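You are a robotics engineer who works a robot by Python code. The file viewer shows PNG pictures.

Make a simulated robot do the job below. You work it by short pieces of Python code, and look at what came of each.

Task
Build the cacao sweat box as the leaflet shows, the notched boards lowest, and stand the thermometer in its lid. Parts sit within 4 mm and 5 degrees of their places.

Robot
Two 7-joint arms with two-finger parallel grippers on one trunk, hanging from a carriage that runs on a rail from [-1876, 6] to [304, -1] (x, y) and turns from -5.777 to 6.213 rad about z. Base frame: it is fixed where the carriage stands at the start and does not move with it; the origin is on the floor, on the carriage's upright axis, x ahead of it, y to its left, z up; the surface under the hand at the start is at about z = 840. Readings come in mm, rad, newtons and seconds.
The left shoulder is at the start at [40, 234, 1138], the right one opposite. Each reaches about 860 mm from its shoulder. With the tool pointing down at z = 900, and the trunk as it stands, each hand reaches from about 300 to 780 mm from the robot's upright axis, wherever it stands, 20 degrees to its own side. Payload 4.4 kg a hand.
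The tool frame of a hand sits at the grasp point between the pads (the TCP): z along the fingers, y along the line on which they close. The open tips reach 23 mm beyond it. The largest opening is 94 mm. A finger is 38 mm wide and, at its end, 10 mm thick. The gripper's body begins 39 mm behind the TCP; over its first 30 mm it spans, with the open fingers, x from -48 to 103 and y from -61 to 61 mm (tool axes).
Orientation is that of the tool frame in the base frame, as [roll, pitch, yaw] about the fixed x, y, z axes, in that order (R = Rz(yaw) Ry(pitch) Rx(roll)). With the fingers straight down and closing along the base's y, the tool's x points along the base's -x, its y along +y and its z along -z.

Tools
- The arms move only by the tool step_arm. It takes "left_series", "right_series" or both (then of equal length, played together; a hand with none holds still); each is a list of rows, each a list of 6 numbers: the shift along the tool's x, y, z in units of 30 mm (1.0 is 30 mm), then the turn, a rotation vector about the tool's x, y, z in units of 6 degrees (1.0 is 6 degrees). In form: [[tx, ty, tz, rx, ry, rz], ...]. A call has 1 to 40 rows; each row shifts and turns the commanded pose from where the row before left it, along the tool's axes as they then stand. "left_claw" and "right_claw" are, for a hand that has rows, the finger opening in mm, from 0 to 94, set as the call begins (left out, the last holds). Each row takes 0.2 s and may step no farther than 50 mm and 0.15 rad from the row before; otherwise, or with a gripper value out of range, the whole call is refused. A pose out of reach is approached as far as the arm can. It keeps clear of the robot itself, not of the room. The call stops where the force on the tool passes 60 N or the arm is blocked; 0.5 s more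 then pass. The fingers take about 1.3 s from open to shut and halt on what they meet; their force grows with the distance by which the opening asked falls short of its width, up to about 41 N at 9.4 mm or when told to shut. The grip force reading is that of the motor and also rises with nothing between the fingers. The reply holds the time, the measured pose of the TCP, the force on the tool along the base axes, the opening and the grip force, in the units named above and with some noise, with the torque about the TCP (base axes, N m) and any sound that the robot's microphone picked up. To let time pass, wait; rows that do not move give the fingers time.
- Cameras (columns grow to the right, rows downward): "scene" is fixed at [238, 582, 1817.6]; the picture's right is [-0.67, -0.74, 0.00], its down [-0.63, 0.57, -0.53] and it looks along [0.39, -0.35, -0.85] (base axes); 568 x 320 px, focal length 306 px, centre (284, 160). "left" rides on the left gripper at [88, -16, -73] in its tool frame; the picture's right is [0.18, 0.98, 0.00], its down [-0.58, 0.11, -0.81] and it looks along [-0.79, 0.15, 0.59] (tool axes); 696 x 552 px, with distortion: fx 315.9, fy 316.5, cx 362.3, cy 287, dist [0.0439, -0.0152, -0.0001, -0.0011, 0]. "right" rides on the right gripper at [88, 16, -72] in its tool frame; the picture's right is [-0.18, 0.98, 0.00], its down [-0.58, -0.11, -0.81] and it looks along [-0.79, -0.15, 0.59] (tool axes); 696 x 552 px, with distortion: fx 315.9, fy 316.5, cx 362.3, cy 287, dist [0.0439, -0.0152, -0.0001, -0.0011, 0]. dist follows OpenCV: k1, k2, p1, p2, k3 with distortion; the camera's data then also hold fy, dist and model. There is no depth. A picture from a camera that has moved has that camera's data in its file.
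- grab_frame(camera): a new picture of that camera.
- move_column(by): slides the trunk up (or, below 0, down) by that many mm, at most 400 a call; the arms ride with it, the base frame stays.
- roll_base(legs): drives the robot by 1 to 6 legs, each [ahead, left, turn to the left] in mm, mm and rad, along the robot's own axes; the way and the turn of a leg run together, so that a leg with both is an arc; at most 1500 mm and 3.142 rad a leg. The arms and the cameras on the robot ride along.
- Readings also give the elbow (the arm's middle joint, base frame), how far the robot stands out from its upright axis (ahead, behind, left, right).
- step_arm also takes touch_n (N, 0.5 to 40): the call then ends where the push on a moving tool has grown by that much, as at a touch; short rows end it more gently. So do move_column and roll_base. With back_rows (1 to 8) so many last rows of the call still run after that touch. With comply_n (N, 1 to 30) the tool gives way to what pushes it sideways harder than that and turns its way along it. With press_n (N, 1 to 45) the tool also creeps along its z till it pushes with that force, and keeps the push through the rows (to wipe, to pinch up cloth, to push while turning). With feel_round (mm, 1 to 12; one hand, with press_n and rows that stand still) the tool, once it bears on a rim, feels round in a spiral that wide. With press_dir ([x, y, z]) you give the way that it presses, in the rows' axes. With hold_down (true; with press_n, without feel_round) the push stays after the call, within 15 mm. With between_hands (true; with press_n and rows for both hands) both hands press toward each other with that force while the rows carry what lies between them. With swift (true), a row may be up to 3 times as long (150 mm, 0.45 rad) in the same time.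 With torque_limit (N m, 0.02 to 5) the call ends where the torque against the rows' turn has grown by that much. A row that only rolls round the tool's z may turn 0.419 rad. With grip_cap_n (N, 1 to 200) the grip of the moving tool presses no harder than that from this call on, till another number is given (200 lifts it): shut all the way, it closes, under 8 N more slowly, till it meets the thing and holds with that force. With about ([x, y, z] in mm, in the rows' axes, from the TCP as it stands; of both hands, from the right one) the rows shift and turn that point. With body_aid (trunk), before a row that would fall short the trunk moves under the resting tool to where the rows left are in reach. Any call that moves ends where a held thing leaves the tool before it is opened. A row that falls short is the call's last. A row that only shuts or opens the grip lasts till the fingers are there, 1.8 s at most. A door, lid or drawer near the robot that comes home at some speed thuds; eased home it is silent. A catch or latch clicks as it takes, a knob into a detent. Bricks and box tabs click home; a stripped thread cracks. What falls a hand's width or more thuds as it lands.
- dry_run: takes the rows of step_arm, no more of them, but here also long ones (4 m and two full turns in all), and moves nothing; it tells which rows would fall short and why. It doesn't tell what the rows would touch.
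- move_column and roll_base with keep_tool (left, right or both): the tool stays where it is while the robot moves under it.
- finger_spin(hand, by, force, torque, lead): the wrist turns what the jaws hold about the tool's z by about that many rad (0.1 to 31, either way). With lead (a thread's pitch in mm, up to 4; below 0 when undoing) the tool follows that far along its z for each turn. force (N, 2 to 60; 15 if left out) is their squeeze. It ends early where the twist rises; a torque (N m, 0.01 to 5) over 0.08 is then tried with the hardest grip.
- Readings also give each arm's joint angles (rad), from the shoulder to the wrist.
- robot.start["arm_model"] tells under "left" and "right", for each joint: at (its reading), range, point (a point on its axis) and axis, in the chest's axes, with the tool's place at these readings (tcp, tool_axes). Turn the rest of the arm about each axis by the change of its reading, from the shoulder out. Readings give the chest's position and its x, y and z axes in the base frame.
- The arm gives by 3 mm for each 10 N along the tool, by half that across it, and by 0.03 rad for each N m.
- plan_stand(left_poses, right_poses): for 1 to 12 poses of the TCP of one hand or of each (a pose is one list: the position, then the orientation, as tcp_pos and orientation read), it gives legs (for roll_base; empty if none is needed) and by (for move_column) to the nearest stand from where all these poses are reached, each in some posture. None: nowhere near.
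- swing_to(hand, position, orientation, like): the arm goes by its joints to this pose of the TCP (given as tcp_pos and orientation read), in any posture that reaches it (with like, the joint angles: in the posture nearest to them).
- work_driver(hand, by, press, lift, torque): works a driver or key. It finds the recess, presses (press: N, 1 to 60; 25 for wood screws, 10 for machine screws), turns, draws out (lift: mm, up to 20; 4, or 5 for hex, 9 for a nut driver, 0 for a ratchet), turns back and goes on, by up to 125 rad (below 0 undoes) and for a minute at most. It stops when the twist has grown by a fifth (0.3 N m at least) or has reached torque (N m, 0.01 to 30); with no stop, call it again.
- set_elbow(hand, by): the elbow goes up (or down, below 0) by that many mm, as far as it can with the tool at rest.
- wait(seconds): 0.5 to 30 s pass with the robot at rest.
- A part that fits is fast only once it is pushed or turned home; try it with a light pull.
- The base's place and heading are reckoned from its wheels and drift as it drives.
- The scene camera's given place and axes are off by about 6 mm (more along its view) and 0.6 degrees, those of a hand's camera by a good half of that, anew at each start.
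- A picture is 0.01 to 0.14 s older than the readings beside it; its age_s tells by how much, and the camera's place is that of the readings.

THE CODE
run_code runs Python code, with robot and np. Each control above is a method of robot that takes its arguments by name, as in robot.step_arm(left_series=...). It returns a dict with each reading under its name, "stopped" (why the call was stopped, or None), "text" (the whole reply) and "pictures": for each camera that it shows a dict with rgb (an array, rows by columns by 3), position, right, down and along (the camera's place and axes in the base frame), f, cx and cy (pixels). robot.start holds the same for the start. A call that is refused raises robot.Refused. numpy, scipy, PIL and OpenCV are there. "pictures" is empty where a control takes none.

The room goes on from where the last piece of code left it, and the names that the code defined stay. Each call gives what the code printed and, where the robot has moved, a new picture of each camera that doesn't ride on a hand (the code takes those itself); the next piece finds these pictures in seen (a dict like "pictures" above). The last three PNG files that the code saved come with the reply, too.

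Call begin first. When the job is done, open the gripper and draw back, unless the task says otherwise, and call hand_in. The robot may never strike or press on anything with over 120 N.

Request:
begin()

```text
The code runs in /workdir/runs/start0.
time_s: 0.0
left_tcp_pos: [389.7, 473.4, 1123.3]
left_orientation: [3.141, -0.001, 3.141]
left_wrist_force: [-0.6, 0.8, 1.1]
left_torque: [0.0, 0.02, 0.0]
left_finger_gap: 93.9
left_grip_force: 0.0
left_joint angles: [-0.094, 1.916, 0.262, 1.939, 1.948, -1.59, 0.433]
left_elbow: [80.4, 584.8, 1268.7]
right_tcp_pos: [530.9, 78.0, 1170.4]
right_orientation: [-3.14, 0.0, 3.142]
right_wrist_force: [-0.7, 0.0, 0.3]
right_torque: [-0.01, 0.0, 0.01]
right_finger_gap: 94.3
right_grip_force: 0.1
right_joint angles: [1.847, 0.01, -1.405, 1.197, -1.368, 1.824, -1.906]
right_elbow: [395.6, -208.2, 1247.0]
trunk travel left (down, up): [-275.0, 495.0]
robot x, y, heading: [0.2, 0.2, 0.002]
stands out: [581.0, 94.0, 663.0, 294.0]
chest position: [-0.7, 0.4, 1138.0]
chest axes: [[1.0, 0.0, 0.0], [0.0, 1.0, 0.0], [0.0, 0.0, 1.0]]
at 0 s; pictures: scene
```

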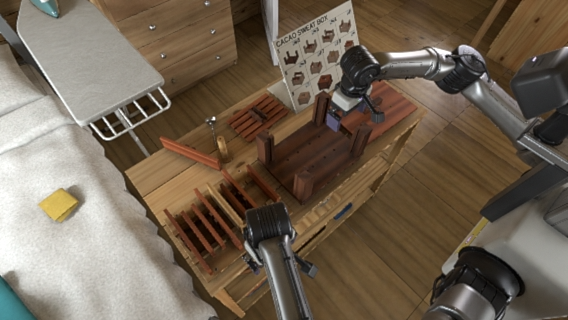

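```python
from PIL import Image
import cv2, json
print(robot.start.keys())
print(robot.start['arm_model'])
def save(rgb,name,scale=1):
    im=Image.fromarray(np.asarray(rgb).astype(np.uint8))
    if scale!=1: im=im.resize((int(im.width*scale),int(im.height*scale)),Image.LANCZOS)
    im.save(name)
for c in ['scene','left','right']:
    r=robot.grab_frame(camera=c)
    p=r['pictures'][c]
    print({k:v for k,v in p.items() if k!='rgb'})
    save(p['rgb'],c+'.png',3 if c=='scene' else 1.5)
print(r['text'])
```

```text
dict_keys(['stopped', 'text', 'time_s', 'left_tcp_pos', 'left_orientation', 'left_wrist_force', 'left_torque', 'left_finger_gap', 'left_grip_force', 'left_joint angles', 'left_elbow', 'right_tcp_pos', 'right_orientation', 'right_wrist_force', 'right_torque', 'right_finger_gap', 'right_grip_force', 'right_joint angles', 'right_elbow', 'trunk travel left (down, up)', 'robot x, y, heading', 'stands out', 'chest position', 'chest axes', 'pictures', 'arm_model'])
{'left': {'at': [-0.09477, 1.91567, 0.2611, 1.93854, 1.94779, -1.58999, 0.43337], 'range': [[-1.15192, 2.96706], [-0.40143, 2.56563], [-2.56563, 2.56563], [0.03491, 2.51327], [-2.86234, 2.86234], [-2.00713, 2.00713], [-3.00197, 3.00197]], 'point': [[40.0, 161.4, 0.0], [40.0, 234.4, 0.0], [43.6, 340.1, 37.8], [82.8, 584.1, 130.8], [189.3, 566.8, 144.3], [390.2, 473.9, 148.5], [390.2, 473.9, 93.5]], 'axis': [[0.0, -1.0, 0.0], [0.9955, 0.0, -0.0947], [-0.032, -0.9411, -0.3365], [0.1709, 0.3266, -0.9296], [-0.9074, 0.4198, -0.0193], [-0.4199, -0.9076, -0.0001], [-0.0001, 0.0, 1.0]], 'slides': [False, False, False, False, False, False, False], 'tcp': [390.2, 473.9, -13.5], 'tool_axes': [[-1.0, 0.0, -0.0001], [0.0, 1.0, 0.0], [0.0001, 0.0, -1.0]]}, 'right': {'at': [1.84638, 0.01117, -1.40464, 1.19764, -1.36834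, 1.82369, -1.90642], 'range': [[-1.15192, 2.96706], [-0.40143, 2.56563], [-2.56563, 2.56563], [0.03491, 2.51327], [-2.86234, 2.86234], [-2.00713, 2.00713], [-3.00197, 3.00197]], 'point': [[40.0, -161.4, 0.0], [40.0, -234.3, 0.0], [148.1, -235.6, 30.6], [399.3, -207.7, 107.0], [460.9, -124.0, 139.1], [531.4, 78.3, 194.5], [531.4, 78.3, 139.5]], 'axis': [[0.0, -1.0, 0.0], [0.2721, 0.0, -0.9623], [0.9622, -0.0112, 0.2721], [-0.2701, -0.1654, 0.9485], [0.3187, 0.9142, 0.2502], [-0.9443, 0.3291, 0.0004], [-0.0004, 0.0002, -1.0]], 'slides': [False, False, False, False, False, False, False], 'tcp': [531.4, 78.3, 32.5], 'tool_axes': [[-1.0, -0.0002, 0.0004], [-0.0002, 1.0, 0.0002], [-0.0004, 0.0002, -1.0]]}}
{'position': array([ 238. ,  582. , 1817.6]), 'right': array([-0.6686, -0.7436,  0.    ]), 'down': array([-0.6321,  0.5683, -0.5268]), 'along': array([ 0.3917, -0.3522, -0.85  ]), 'f': 305.7, 'cx': 284.0, 'cy': 160.0, 'age_s': 0.086}
{'position': array([ 301.3,  458. , 1198. ]), 'right': array([-1.837e-01,  9.830e-01, -9.000e-04]), 'down': array([0.5827, 0.1096, 0.8053]), 'along': array([ 0.7917,  0.1474, -0.5929]), 'f': 315.9, 'cx': 362.3, 'cy': 287.0, 'fy': 316.5, 'dist': array([ 0.0439, -0.0152, -0.0001, -0.0011,  0.    ]), 'model': 'radial', 'age_s': 0.096}
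{'position': array([ 444.7,   94. , 1242.8]), 'right': array([1.826e-01, 9.832e-01, 8.000e-04]), 'down': array([ 0.5817, -0.1087,  0.8061]), 'along': array([ 0.7926, -0.1467, -0.5918]), 'f': 315.9, 'cx': 362.3, 'cy': 287.0, 'fy': 316.5, 'dist': array([ 0.0439, -0.0152, -0.0001, -0.0011,  0.    ]), 'model': 'radial', 'age_s': 0.071}
taken
at 0 s; pictures: scene.png, left.png, right.png
```

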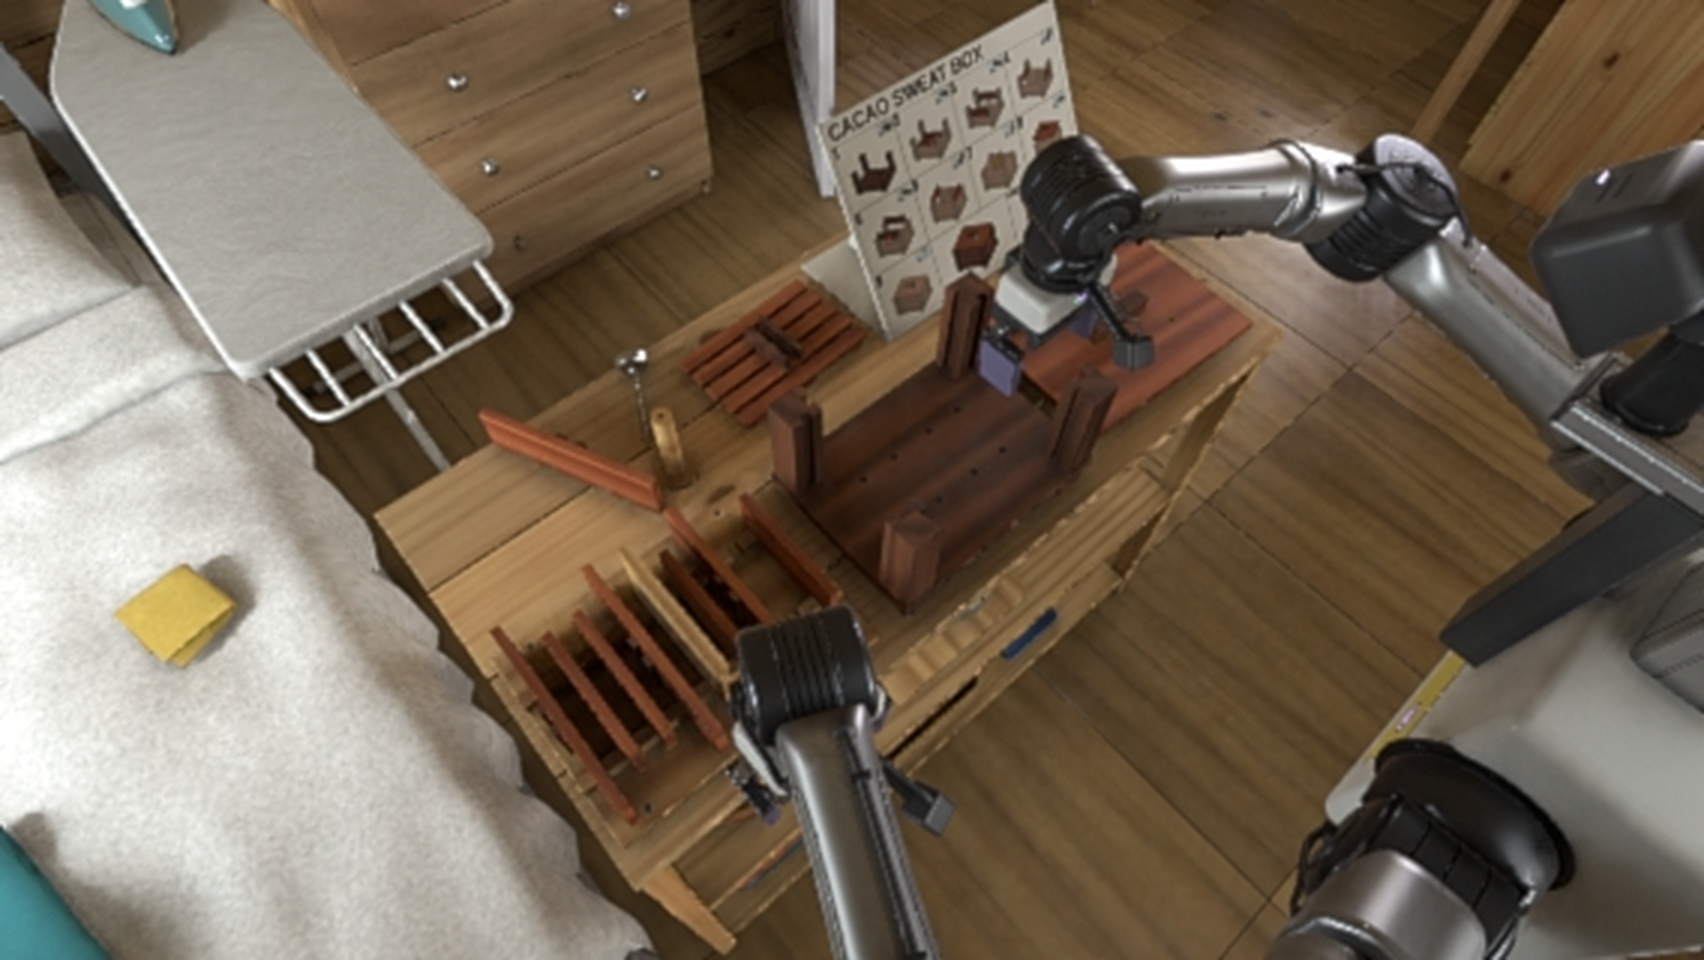

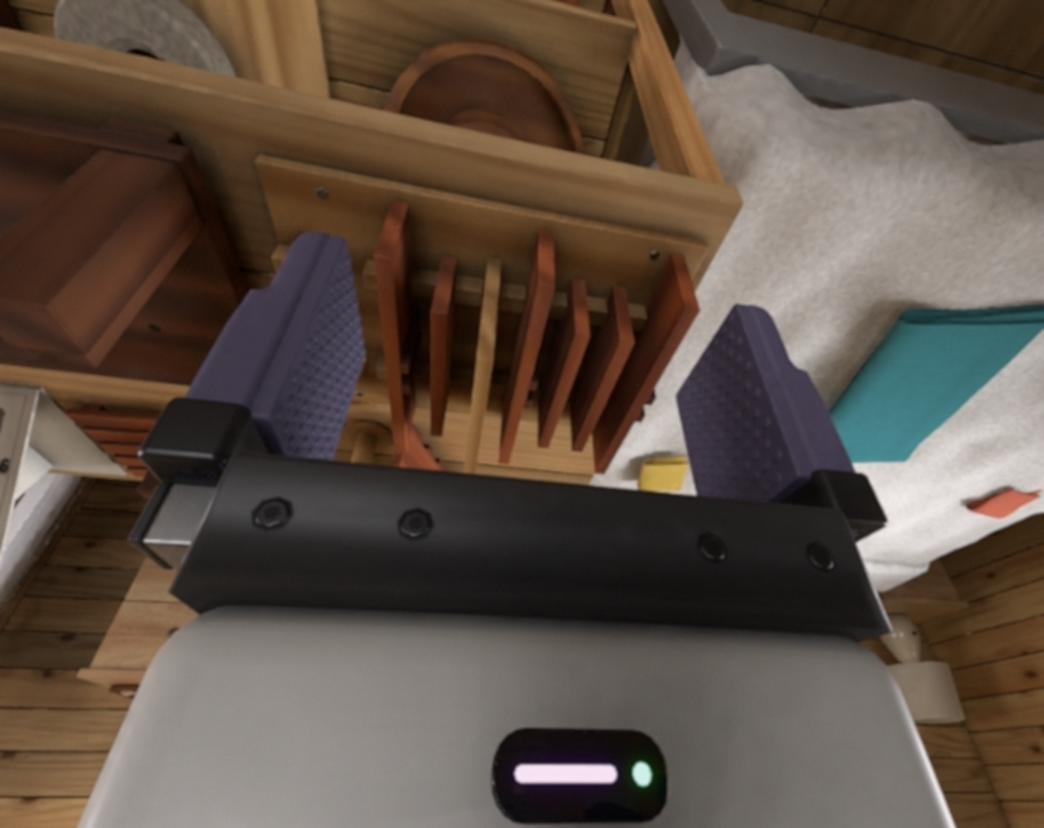

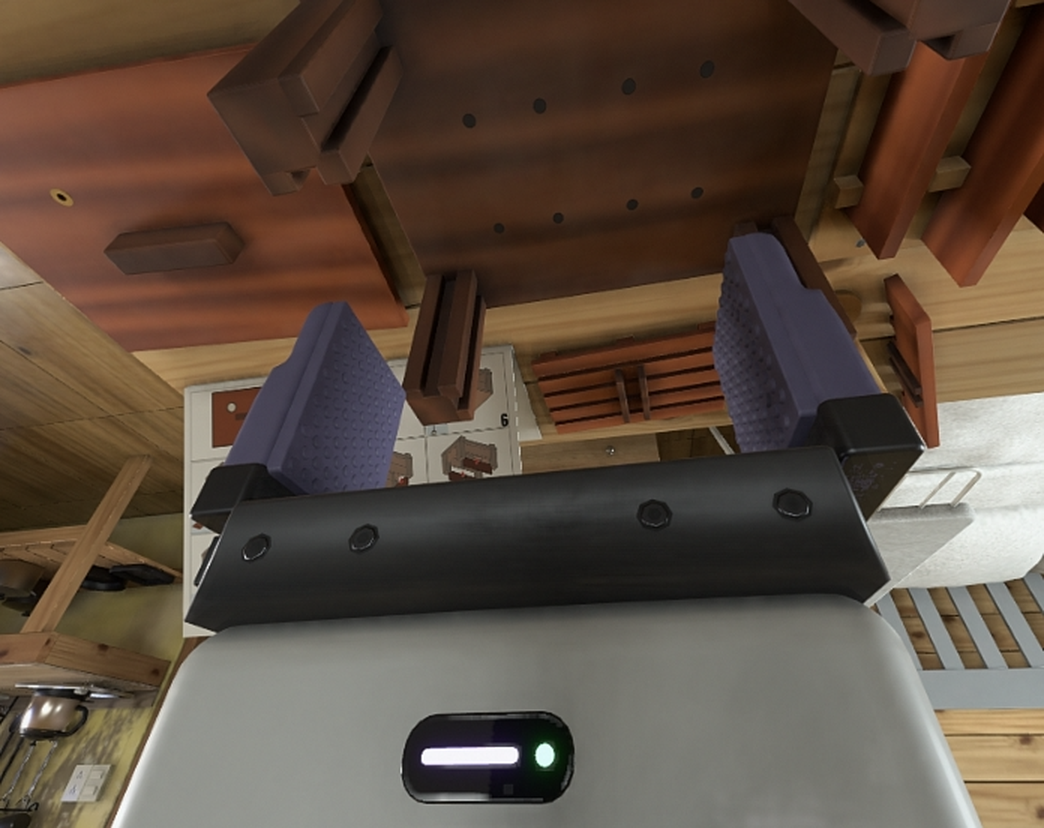

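```python
import time
from scipy.spatial.transform import Rotation as Rot
np.set_printoptions(precision=1,suppress=True,linewidth=160)
S={'last':robot.start}
def upd(r):
    if 'left_tcp_pos' in r: S['last']=r
    return r
def pose(h,r=None):
    r=r or S['last']
    return np.array(r[h+'_tcp_pos'],float), Rot.from_euler('xyz',r[h+'_orientation']).as_matrix()
def Rdown(yaw_deg=0,pitch_deg=0,roll_deg=0):
    # fingers down; yaw about base z; pitch>0 tilts fingers toward the (yawed) +x
    R0=np.diag([-1.,1,-1])
    return Rot.from_euler('z',yaw_deg,degrees=True).as_matrix()@Rot.from_euler('y',-pitch_deg,degrees=True).as_matrix()@Rot.from_euler('x',roll_deg,degrees=True).as_matrix()@R0
def rows_between(p0,R0,p1,R1,step=25,astep=0.1,n=None):
    rv=Rot.from_matrix(R0.T@R1).as_rotvec()
    if n is None: n=int(max(1,np.ceil(np.linalg.norm(p1-p0)/step),np.ceil(np.linalg.norm(rv)/astep)))
    rows=[];R=R0.copy();d=(p1-p0)/n
    dR=Rot.from_rotvec(rv/n).as_matrix()
    for i in range(n):
        rows.append(list(R.T@d/30)+list(np.degrees(rv/n)/6))
        R=R@dR
    return [[float(x) for x in r] for r in rows]
def show(h,r=None):
    r=r or S['last']
    p,R=pose(h,r)
    e=Rot.from_matrix(R@np.diag([-1.,1,-1]).T).as_euler('xyz',degrees=True)
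    print(h,'p',p,'rpy',np.round(e,2).tolist(),'F',r[h+'_wrist_force'],'T',r[h+'_torque'],'gap',r[h+'_finger_gap'],'gf',r[h+'_grip_force'],'stop',r.get('stopped'))
PICS={}
def grab(c,name=None,scale=1.5,sv=True):
    r=robot.grab_frame(camera=c); p=r['pictures'][c]
    if name:
        PICS[name]=p
        if sv:
            rgb=p['rgb'] if c=='scene' else p['rgb'][::-1,::-1]
            save(rgb,name+'.png',scale)
    return p
def Kd(p):
    return np.array([[p['f'],0,p['cx']],[0,p.get('fy',p['f']),p['cy']],[0,0,1.]]), np.array(p.get('dist',np.zeros(5)),float)
def camR(p):
    M=np.array([p['right'],p['down'],p['along']],float)
    U,_,Vt=np.linalg.svd(M); return U@Vt
def proj(p,P):
    K,d=Kd(p); P=np.atleast_2d(np.array(P,float))
    X=(P-np.array(p['position']))@camR(p).T
    return cv2.projectPoints(X.reshape(-1,1,3),np.zeros(3),np.zeros(3),K,d)[0].reshape(-1,2)
def ray(p,uv):
    K,d=Kd(p)
    n=cv2.undistortPoints(np.array(uv,float).reshape(-1,1,2),K,d).reshape(-1,2)
    v=np.c_[n,np.ones(len(n))]@camR(p)
    return v/np.linalg.norm(v,axis=1,keepdims=True)
def onz(p,uv,z):
    v=ray(p,uv); o=np.array(p['position'],float)
    return o+v*((z-o[2])/v[:,2])[:,None]
sc=robot.start['pictures']['scene']
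pts={'tab1':(378,517),'tab2':(640,888),'tab3':(1282,335),'leafL':(888,340),'base1':(908,612),'rack':(630,820),'slat1':(682,368),'slat2':(750,424),'slat3':(868,332),'slat4':(798,280),'therm':(675,480),'lid':(1252,322),'bd1':(490,440),'bd2':(660,510)}
for k,v in pts.items(): print(k,onz(sc,np.array(v)/3,840))
```

```text
tab1 [[1036.7  643.8  840. ]]
tab2 [[477.  647.4 840. ]]
tab3 [[ 465.2 -426.2  840. ]]
leafL [[824.8 -12.7 840. ]]
base1 [[512.4 248.5 840. ]]
rack [[536.6 618.  840. ]]
slat1 [[975.7 228.9 840. ]]
slat2 [[841.3 218.4 840. ]]
slat3 [[854.   -1.9 840. ]]
slat4 [[994.6   7.  840. ]]
therm [[836.9 342.  840. ]]
lid [[ 507.1 -415.2  840. ]]
bd1 [[1045.6  483.3  840. ]]
bd2 [[814.  381.4 840. ]]
at 0 s; pictures: none, as the robot has not moved
```

```python
def plan(h,p1,R1,step=25,astep=0.1,n=None,frm=None):
    p0,R0=frm if frm is not None else pose(h)
    return rows_between(p0,R0,np.array(p1,float),R1,step,astep,n)
def dry(h,p1,R1,**k):
    r=robot.dry_run(**{h+'_series':plan(h,p1,R1,**k)}); print(r['text']); return r
def go(h,p1,R1=None,claw=None,step=25,astep=0.1,n=None,quiet=False,**kw):
    if R1 is None: R1=pose(h)[1]
    rows=plan(h,p1,R1,step,astep,n)
    while rows:
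        a={h+'_series':rows[:40]}; rows=rows[40:]
        if claw is not None: a[h+'_claw']=claw
        a.update(kw)
        r=upd(robot.step_arm(**a))
        if r['stopped']: break
    if not quiet: show(h)
    return r
dry('right',[660,-170,1170],Rdown(8,42))
```

```text
every row is in reach
at 0 s; pictures: scene
```

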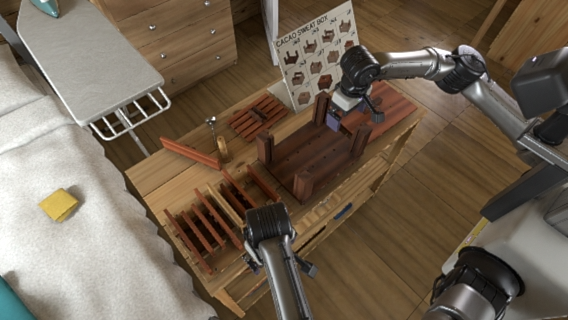

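```python
r=go('right',[660,-170,1170],Rdown(8,42))
print(r['text'])
p=grab('right','leaf1',2)
```

```text
right p [ 661.  -171.5 1168.3] rpy [0.03, -42.17, 8.23] F [-0.4, -0.1, 0.5] T [-0.02, 0.01, 0.02] gap 94.3 gf 0.0 stop None
time_s: 2.9
left_tcp_pos: [389.5, 473.3, 1123.2]
left_orientation: [3.141, -0.001, 3.141]
left_wrist_force: [0.0, -0.1, -0.4]
left_torque: [0.03, 0.0, -0.05]
left_finger_gap: 93.9
left_grip_force: 0.0
left_joint angles: [-0.094, 1.916, 0.262, 1.939, 1.948, -1.59, 0.433]
left_elbow: [80.4, 584.8, 1268.7]
right_tcp_pos: [661.0, -171.5, 1168.3]
right_orientation: [3.141, 0.736, -2.998]
right_wrist_force: [-0.4, -0.1, 0.5]
right_torque: [-0.02, 0.01, 0.02]
right_finger_gap: 94.3
right_grip_force: 0.0
right_joint angles: [1.81, 0.639, -1.497, 1.583, -1.916, 1.278, -2.288]
right_elbow: [348.7, -434.3, 1211.8]
right joints allow a turn about the tool's z of: [5.934, -0.698]
trunk travel left (down, up): [-275.0, 495.0]
robot x, y, heading: [0.2, 0.2, 0.002]
stands out: [698.0, 94.0, 663.0, 505.0]
chest position: [-0.9, 0.3, 1137.7]
chest axes: [[1.0, 0.0001, -0.0001], [-0.0001, 1.0, -0.0001], [0.0001, 0.0001, 1.0]]
at 3 s; pictures: scene, leaf1.png
```

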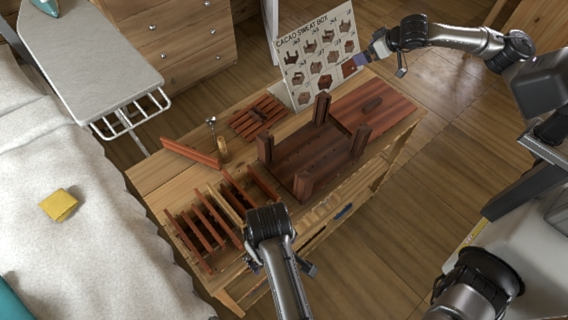

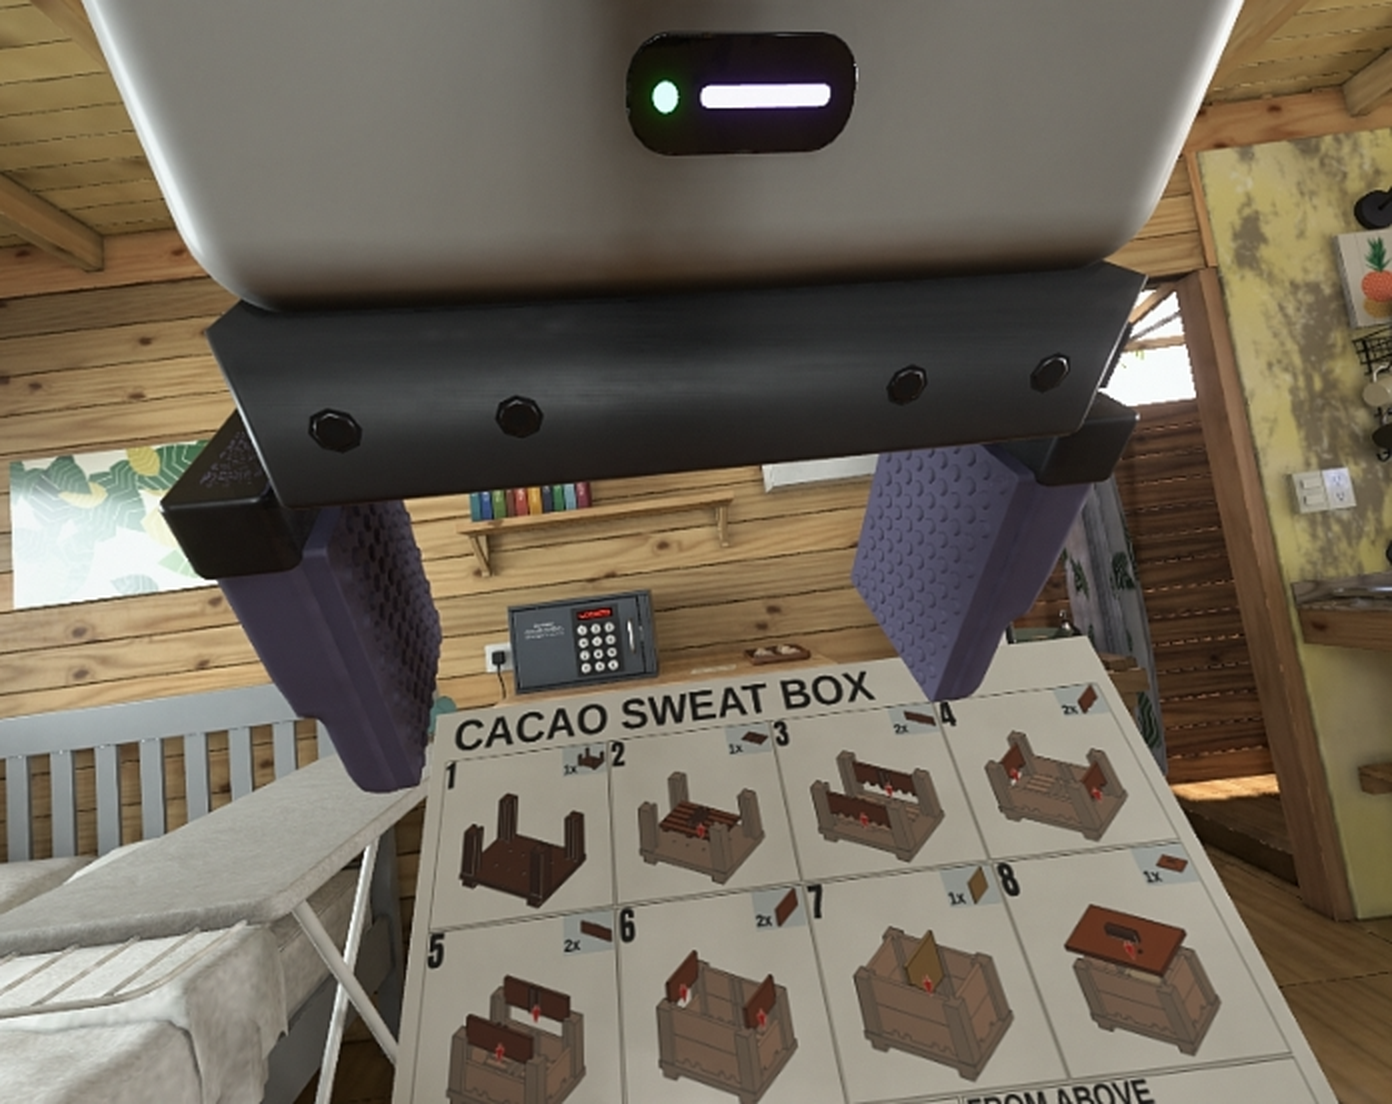

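```python
r=go('right',[690,-170,1075],Rdown(8,35))
p=grab('right','leaf2',2)
```

```text
right p [ 690.8 -169.5 1075.7] rpy [0.15, -34.72, 7.65] F [0.1, 0.6, -0.1] T [-0.01, 0.0, 0.03] gap 94.3 gf 0.1 stop None
at 4 s; pictures: scene, leaf2.png
```

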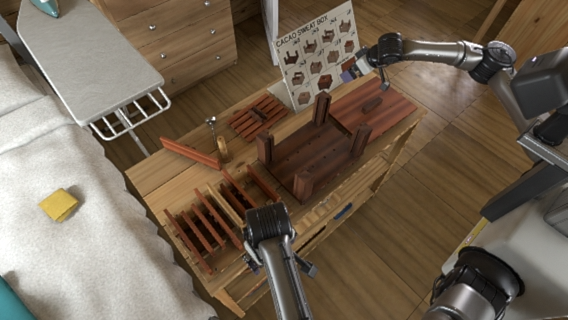

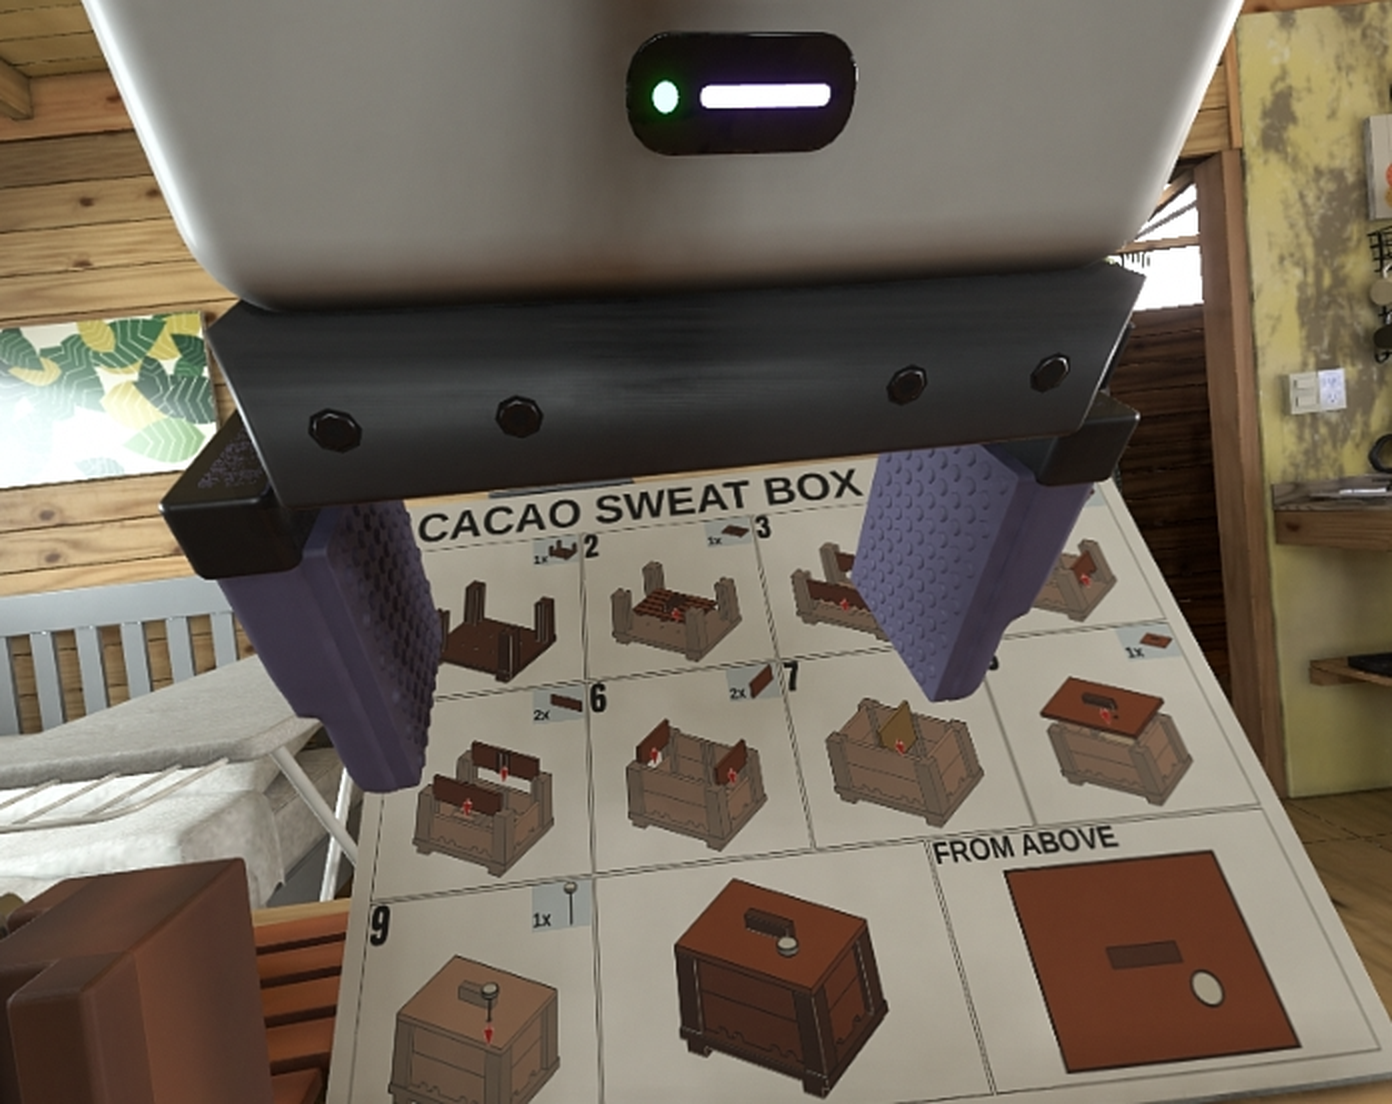

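```python
def raw(xy,s=2):
    xy=np.atleast_2d(np.array(xy,float))
    return np.array([695,551])-((xy+0.5)/s-0.5)
def tri(obs):
    A=np.zeros((3,3));b=np.zeros(3);L=[]
    for p,uv in obs:
        v=ray(p,uv)[0];o=np.array(p['position'],float);M=np.eye(3)-np.outer(v,v);A+=M;b+=M@o;L.append((M,o))
    X=np.linalg.solve(A,b)
    return X,[round(float(np.linalg.norm(M@(X-o))),1) for M,o in L]
a,b=PICS['leaf1'],PICS['leaf2']
for u,v in [((614,908),(587,680)),((805,884),(783,659)),((1292,1056),(1261,806)),((990,861),(985,645)),((609,742),(582,534)),((770,722),(754,515)),((964,1095),(930,841))]:
    print(tri([(a,raw(u)),(b,raw(v))]))
```

```text
(array([ 908.7, -122.6,  999.9]), [0.4, 0.4])
(array([ 906.9, -225.9, 1000.1]), [0.6, 0.6])
(array([ 861.6, -423.6,  924.2]), [0.5, 0.5])
(array([ 911. , -330. ,  996.8]), [3.7, 3.7])
(array([ 955.2, -123.5, 1074.9]), [0.2, 0.2])
(array([ 951.1, -225.3, 1075.4]), [0.6, 0.6])
(array([ 873. , -279.6,  916.6]), [0.5, 0.5])
at 4 s; pictures: none, as the robot has not moved
```

```python
CAMT={}
for h,nm in [('right','leaf2')]:
    p=PICS[nm]; t,R=pose(h)
    print(R.T@(p['position']-t), np.round(camR(p)@R,4).tolist())
    CAMT[h]=(R.T@(p['position']-t), camR(p)@R)
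p=grab('left'); t,R=pose('left'); CAMT['left']=(R.T@(p['position']-t), camR(p)@R); print(CAMT['left'][0],np.round(CAMT['left'][1],4).tolist())
def lookpose(h,target,dist,R,uv=(362,130)):
    ct,cR=CAMT[h]
    n=np.array([(uv[0]-362.3)/315.9,(uv[1]-287)/316.5,1]); n/=np.linalg.norm(n)
    v=R@(cR.T@n)
    return np.array(target,float)-dist*v-R@ct
def ortho(p,origin,ex,ey,w,hh,res):
    # image with top-left at origin, columns along ex, rows along ey; res px per mm
    xs,ys=np.meshgrid(np.arange(int(w*res))/res,np.arange(int(hh*res))/res)
    P=np.array(origin,float)+xs[...,None]*np.array(ex,float)+ys[...,None]*np.array(ey,float)
    K,d=Kd(p); X=(P-np.array(p['position']))@camR(p).T
    x=X[...,0]/X[...,2];y=X[...,1]/X[...,2];r2=x*x+y*y
    k=1+d[0]*r2+d[1]*r2*r2
    u=K[0,0]*(x*k+2*d[2]*x*y+d[3]*(r2+2*x*x))+K[0,2]; v=K[1,1]*(y*k+d[2]*(r2+2*y*y)+2*d[3]*x*y)+K[1,2]
    bad=(X[...,2]<=0)|(r2>3); u[bad]=-9
    return cv2.remap(np.ascontiguousarray(p['rgb']).astype(np.uint8),u.astype(np.float32),v.astype(np.float32),cv2.INTER_CUBIC)
up=np.array([np.sin(np.radians(31)),0,np.cos(np.radians(31))])
def panel(row,col): return np.array([908,-72-103*col,1000.])+up*(44-88*row)
R=Rdown(8,28)
for rc in [(0,1.5),(0,2.5),(1,2.5),(1,1.5),(1,0.5)]:
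    t=lookpose('right',panel(*rc),195,R); print(t)
dry('right',lookpose('right',panel(0,1.5),195,R),R)
```

```text
[ 85.7  16.2 -72.2] [[-0.1834, 0.983, -0.0004], [-0.582, -0.1089, -0.8058], [-0.7922, -0.1475, 0.5921]]
[ 88.5 -15.4 -74.6] [[0.1842, 0.9829, 0.0013], [-0.582, 0.1101, -0.8057], [-0.792, 0.1477, 0.5924]]
[ 881.7 -233.1 1125.9]
[ 881.7 -336.1 1125.9]
[ 836.3 -336.1 1050.4]
[ 836.3 -233.1 1050.4]
[ 836.3 -130.1 1050.4]
right hand would fall short: row 6, 7, 8, 9 (row 6: joint 7 at its end (1 is at the shoulder); short by 6.0 mm and 0.0 rad; no clear posture reaches the last pose from here; with body_aid the robot looks for a place from which the rows are in reach)
at 4 s; pictures: scene
```

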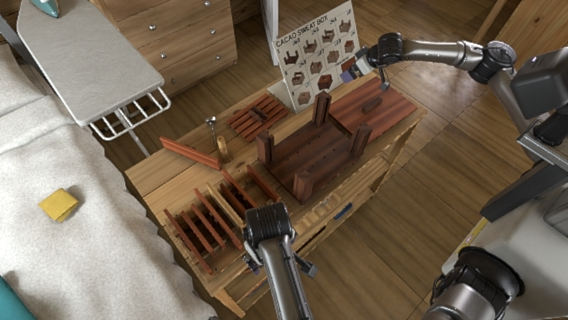

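```python
go('right',[600,-220,1130],Rdown(8,28))
r=upd(robot.roll_base(legs=[[150,0,0]])); print(r['text'])
dry('right',lookpose('right',panel(0,1.5),195,R),R)
```

```text
right p [ 598.3 -219.6 1131.9] rpy [0.02, -28.3, 7.94] F [-0.2, -1.1, -0.4] T [0.02, 0.02, 0.0] gap 94.3 gf 0.1 stop None
time_s: 7.5
left_tcp_pos: [539.6, 473.7, 1125.0]
left_orientation: [3.141, -0.001, 3.141]
left_wrist_force: [-0.2, 0.0, 0.6]
left_torque: [-0.04, 0.01, 0.03]
left_finger_gap: 93.9
left_grip_force: 0.1
left_joint angles: [-0.094, 1.916, 0.262, 1.939, 1.948, -1.59, 0.433]
left_elbow: [233.9, 583.3, 1271.2]
right_tcp_pos: [748.5, -220.5, 1130.6]
right_orientation: [-3.141, 0.493, -3.003]
right_wrist_force: [0.0, 1.1, -0.2]
right_torque: [0.02, -0.01, 0.01]
right_finger_gap: 94.3
right_grip_force: 0.2
right_joint angles: [1.791, 0.785, -1.494, 1.74, -1.742, 1.438, -2.311]
right_elbow: [471.0, -476.8, 1202.0]
trunk travel left (down, up): [-275.0, 495.0]
robot x, y, heading: [150.4, -3.0, -0.003]
stands out: [632.0, 94.0, 663.0, 549.0]
chest position: [151.0, -0.5, 1137.8]
chest axes: [[1.0, 0.0008, -0.0004], [-0.0008, 1.0, 0.0001], [0.0004, -0.0001, 1.0]]
every row is in reach
at 7 s; pictures: scene
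```

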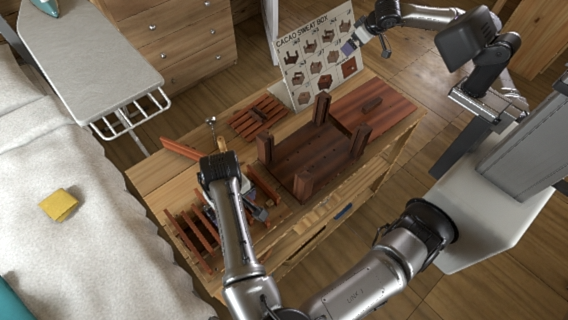

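```python
ims=[]
for rc in [(0,1.5),(0,2.5),(1,2.5),(1,1.5),(1,0.5)]:
    go('right',lookpose('right',panel(*rc),195,R),R)
    p=grab('right','L%d_%d'%(rc[0],rc[1]*10),sv=False)
    o=panel(*rc)+np.array([0,115,0])+up*52
    ims.append(ortho(p,o,[0,-1,0],-up,230,104,6))
save(np.vstack(ims[:2]),'a.png'); save(np.vstack(ims[2:4]),'b.png'); save(ims[4],'c.png')
```

```text
right p [ 881.3 -232.5 1126.7] rpy [-0.09, -28.02, 8.06] F [0.2, -0.3, 0.6] T [-0.01, -0.01, -0.02] gap 94.3 gf 0.0 stop None
right p [ 882.9 -337.  1125.1] rpy [0.15, -28.13, 8.0] F [0.0, -0.1, -0.7] T [0.0, 0.01, 0.0] gap 94.3 gf 0.1 stop None
right p [ 837.1 -336.2 1051.4] rpy [0.03, -28.13, 8.0] F [-0.8, 0.1, -0.5] T [0.01, -0.01, 0.06] gap 94.3 gf 0.1 stop None
right p [ 835.3 -234.8 1048.5] rpy [-0.15, -27.9, 7.94] F [-0.8, 0.4, -0.2] T [0.03, 0.0, 0.02] gap 94.3 gf 0.0 stop None
right p [ 836.4 -127.8 1049.8] rpy [-0.15, -27.9, 7.94] F [-0.5, -0.2, 0.3] T [0.0, -0.02, -0.01] gap 94.3 gf 0.1 stop None
at 15 s; pictures: scene, a.png, b.png, c.png
```

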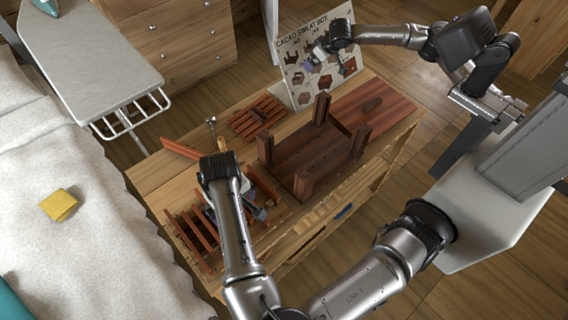

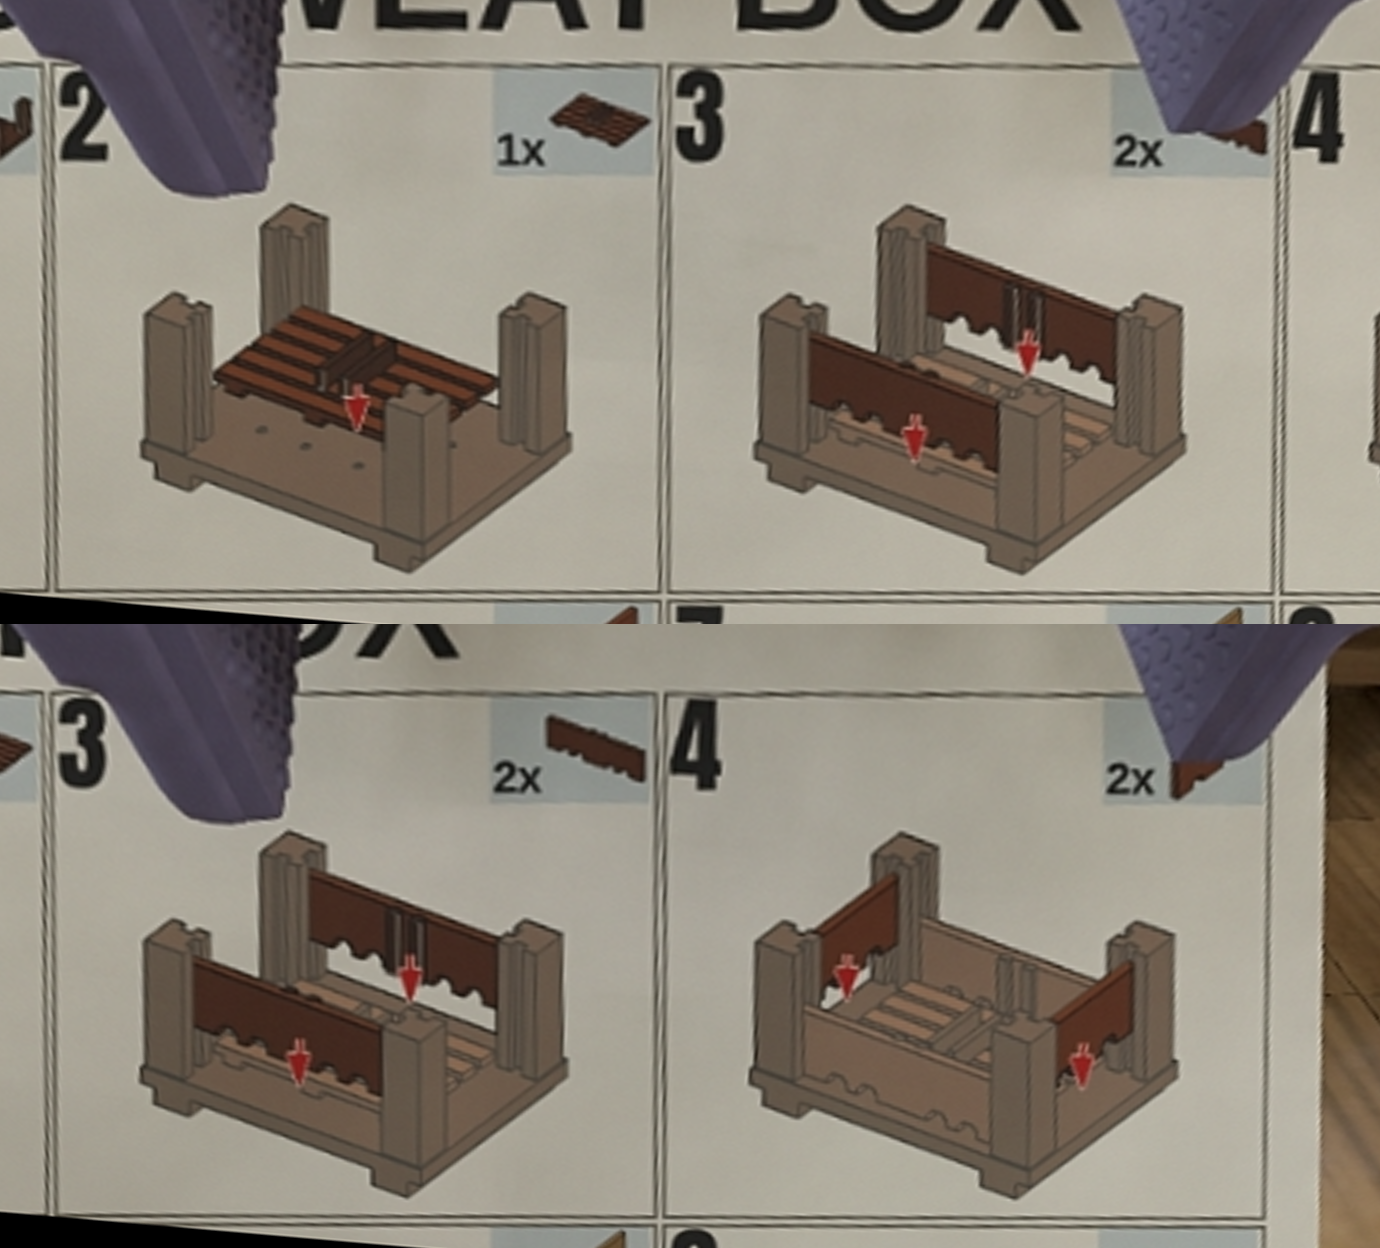

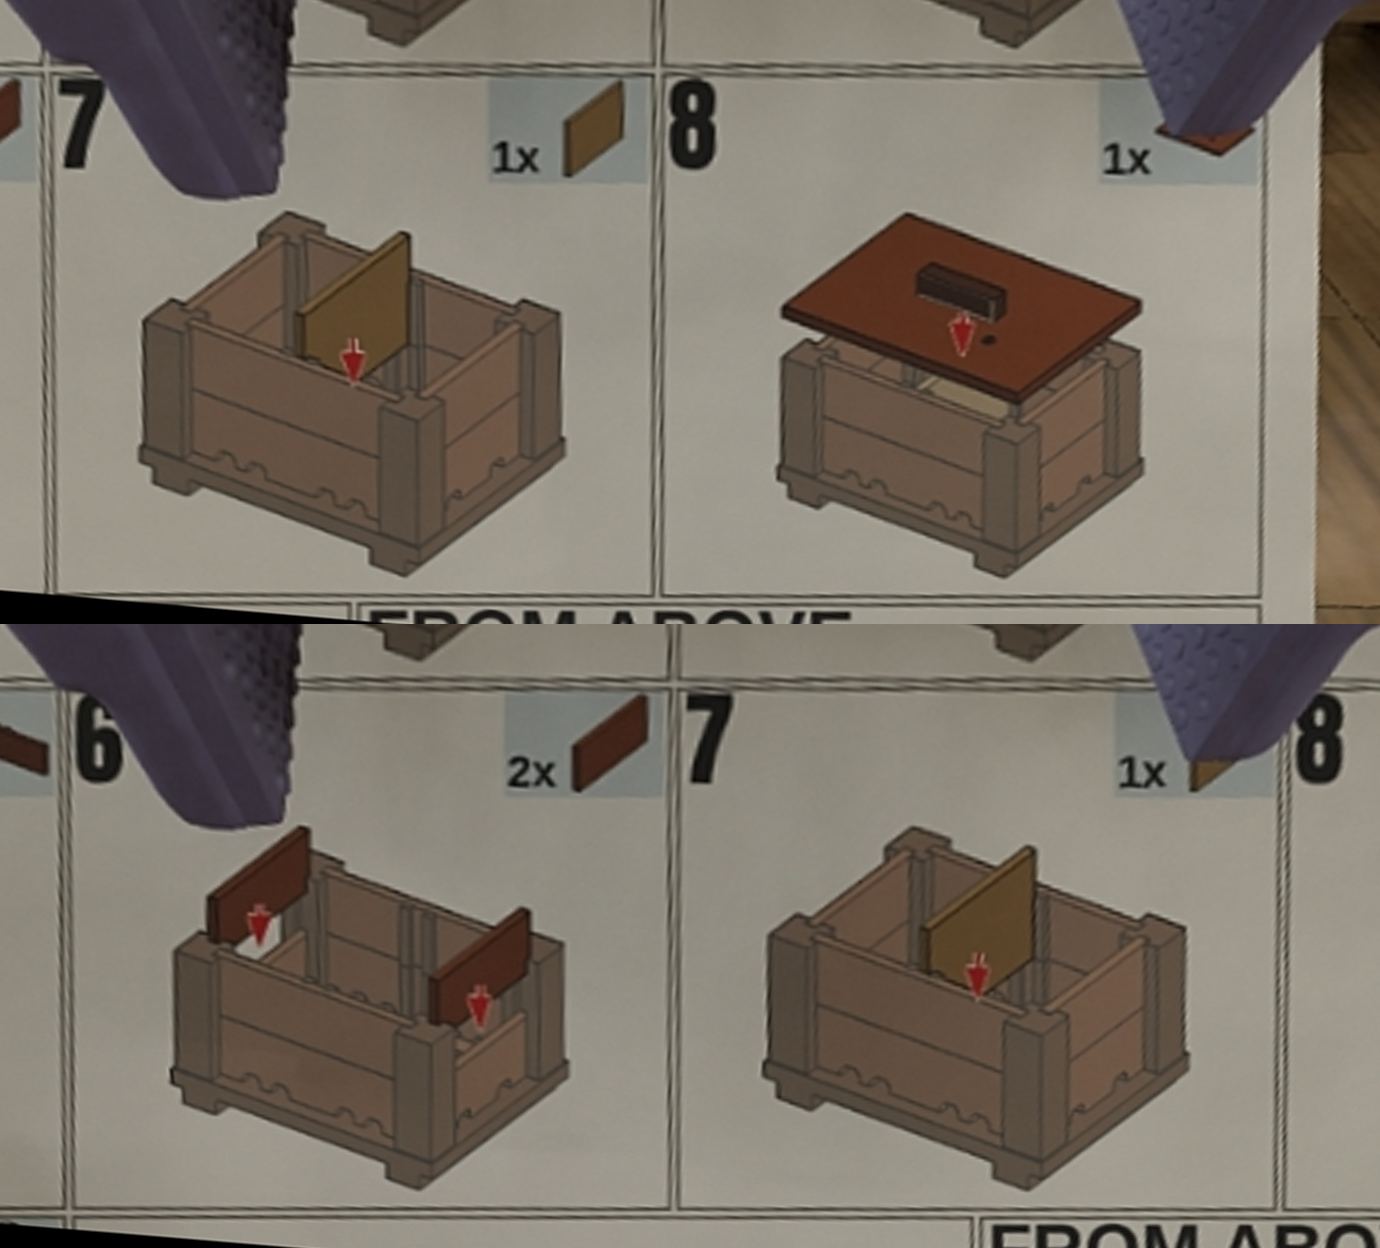

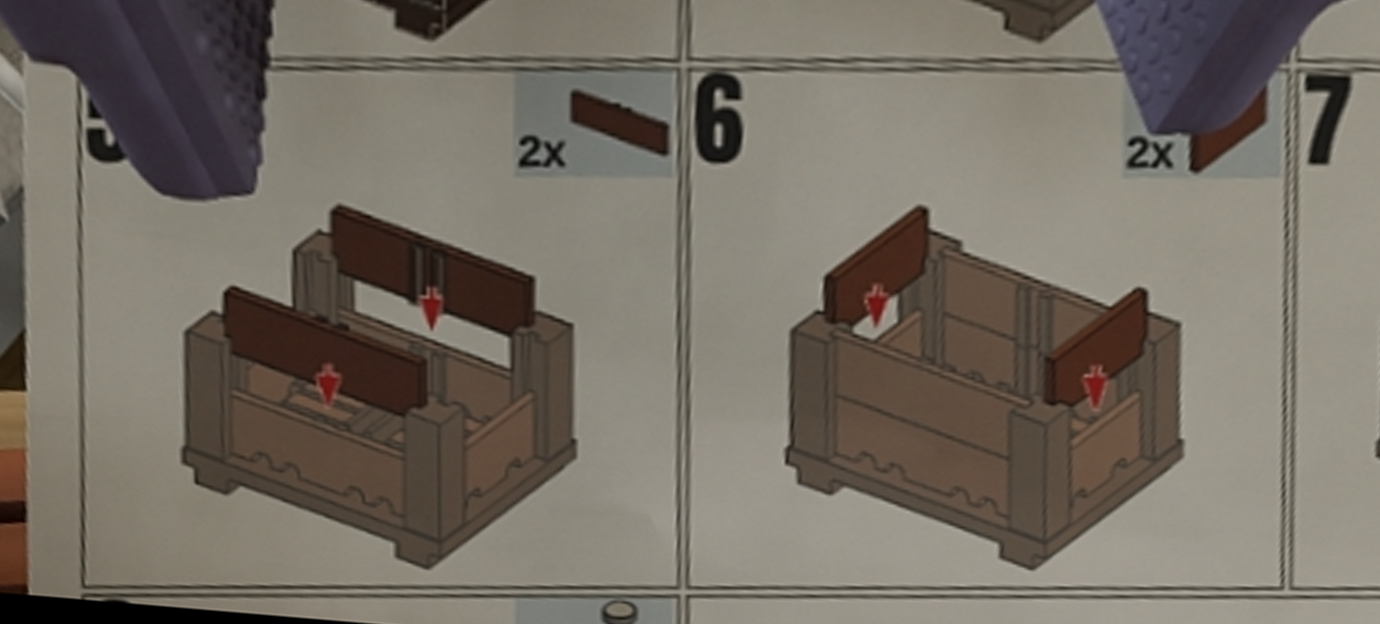

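```python
go('right',[740,-130,1150],Rdown(8,10))
Rr=Rdown(8,-25)
t=lookpose('right',[620,100,870],430,Rr); print(t); dry('right',t,Rr)
Rl=Rdown(-8,-25)
t2=lookpose('left',[650,470,870],430,Rl); print(t2); dry('left',t2,Rl)
```

```text
right p [ 740.8 -131.2 1151.5] rpy [0.38, -10.03, 8.0] F [0.0, -0.3, -0.1] T [0.03, 0.02, 0.0] gap 94.3 gf 0.1 stop None
[ 649.7  124.5 1196.6]
every row is in reach
[ 681.2  445.3 1193.3]
every row is in reach
at 16 s; pictures: scene
```

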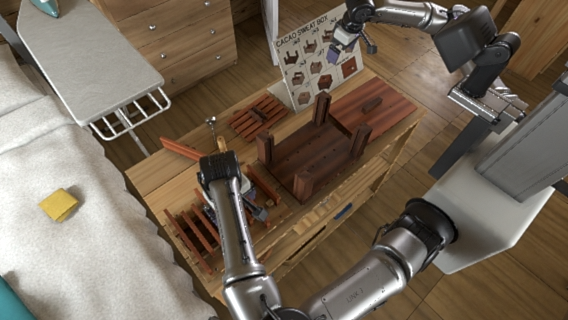

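```python
go('right',t,Rr); go('left',t2,Rl)
grab('right','R1',2); grab('left','L1',2)
for i in range(5):
    r=upd(robot.wait(seconds=0.5)); p=grab('right'); print(r['right_tcp_pos'],r['right_orientation'],p['position'],np.round(p['along'],4).tolist())
```

```text
right p [ 647.   125.8 1194.2] rpy [-0.32, 25.21, 7.88] F [0.6, 0.1, 0.3] T [0.01, 0.03, 0.01] gap 94.3 gf 0.0 stop None
left p [ 681.9  442.9 1192.9] rpy [0.15, 24.98, -7.83] F [0.5, -1.1, -1.0] T [0.0, 0.02, -0.01] gap 93.9 gf 0.1 stop None
[647.1, 125.6, 1194.1] [-3.136, -0.438, -3.004] [ 596.4  134.6 1298. ] [0.4825, -0.0863, -0.8716]
[647.2, 125.5, 1194.1] [-3.136, -0.438, -3.004] [ 596.5  134.6 1298.1] [0.4825, -0.0864, -0.8716]
[647.2, 125.6, 1194.1] [-3.136, -0.438, -3.004] [ 596.5  134.6 1298.1] [0.4826, -0.0864, -0.8716]
[647.2, 125.6, 1194.1] [-3.136, -0.438, -3.004] [ 596.5  134.6 1298.1] [0.4826, -0.0864, -0.8716]
[647.2, 125.6, 1194.1] [-3.136, -0.438, -3.004] [ 596.5  134.6 1298.1] [0.4825, -0.0864, -0.8716]
at 24 s; pictures: scene, R1.png, L1.png
```

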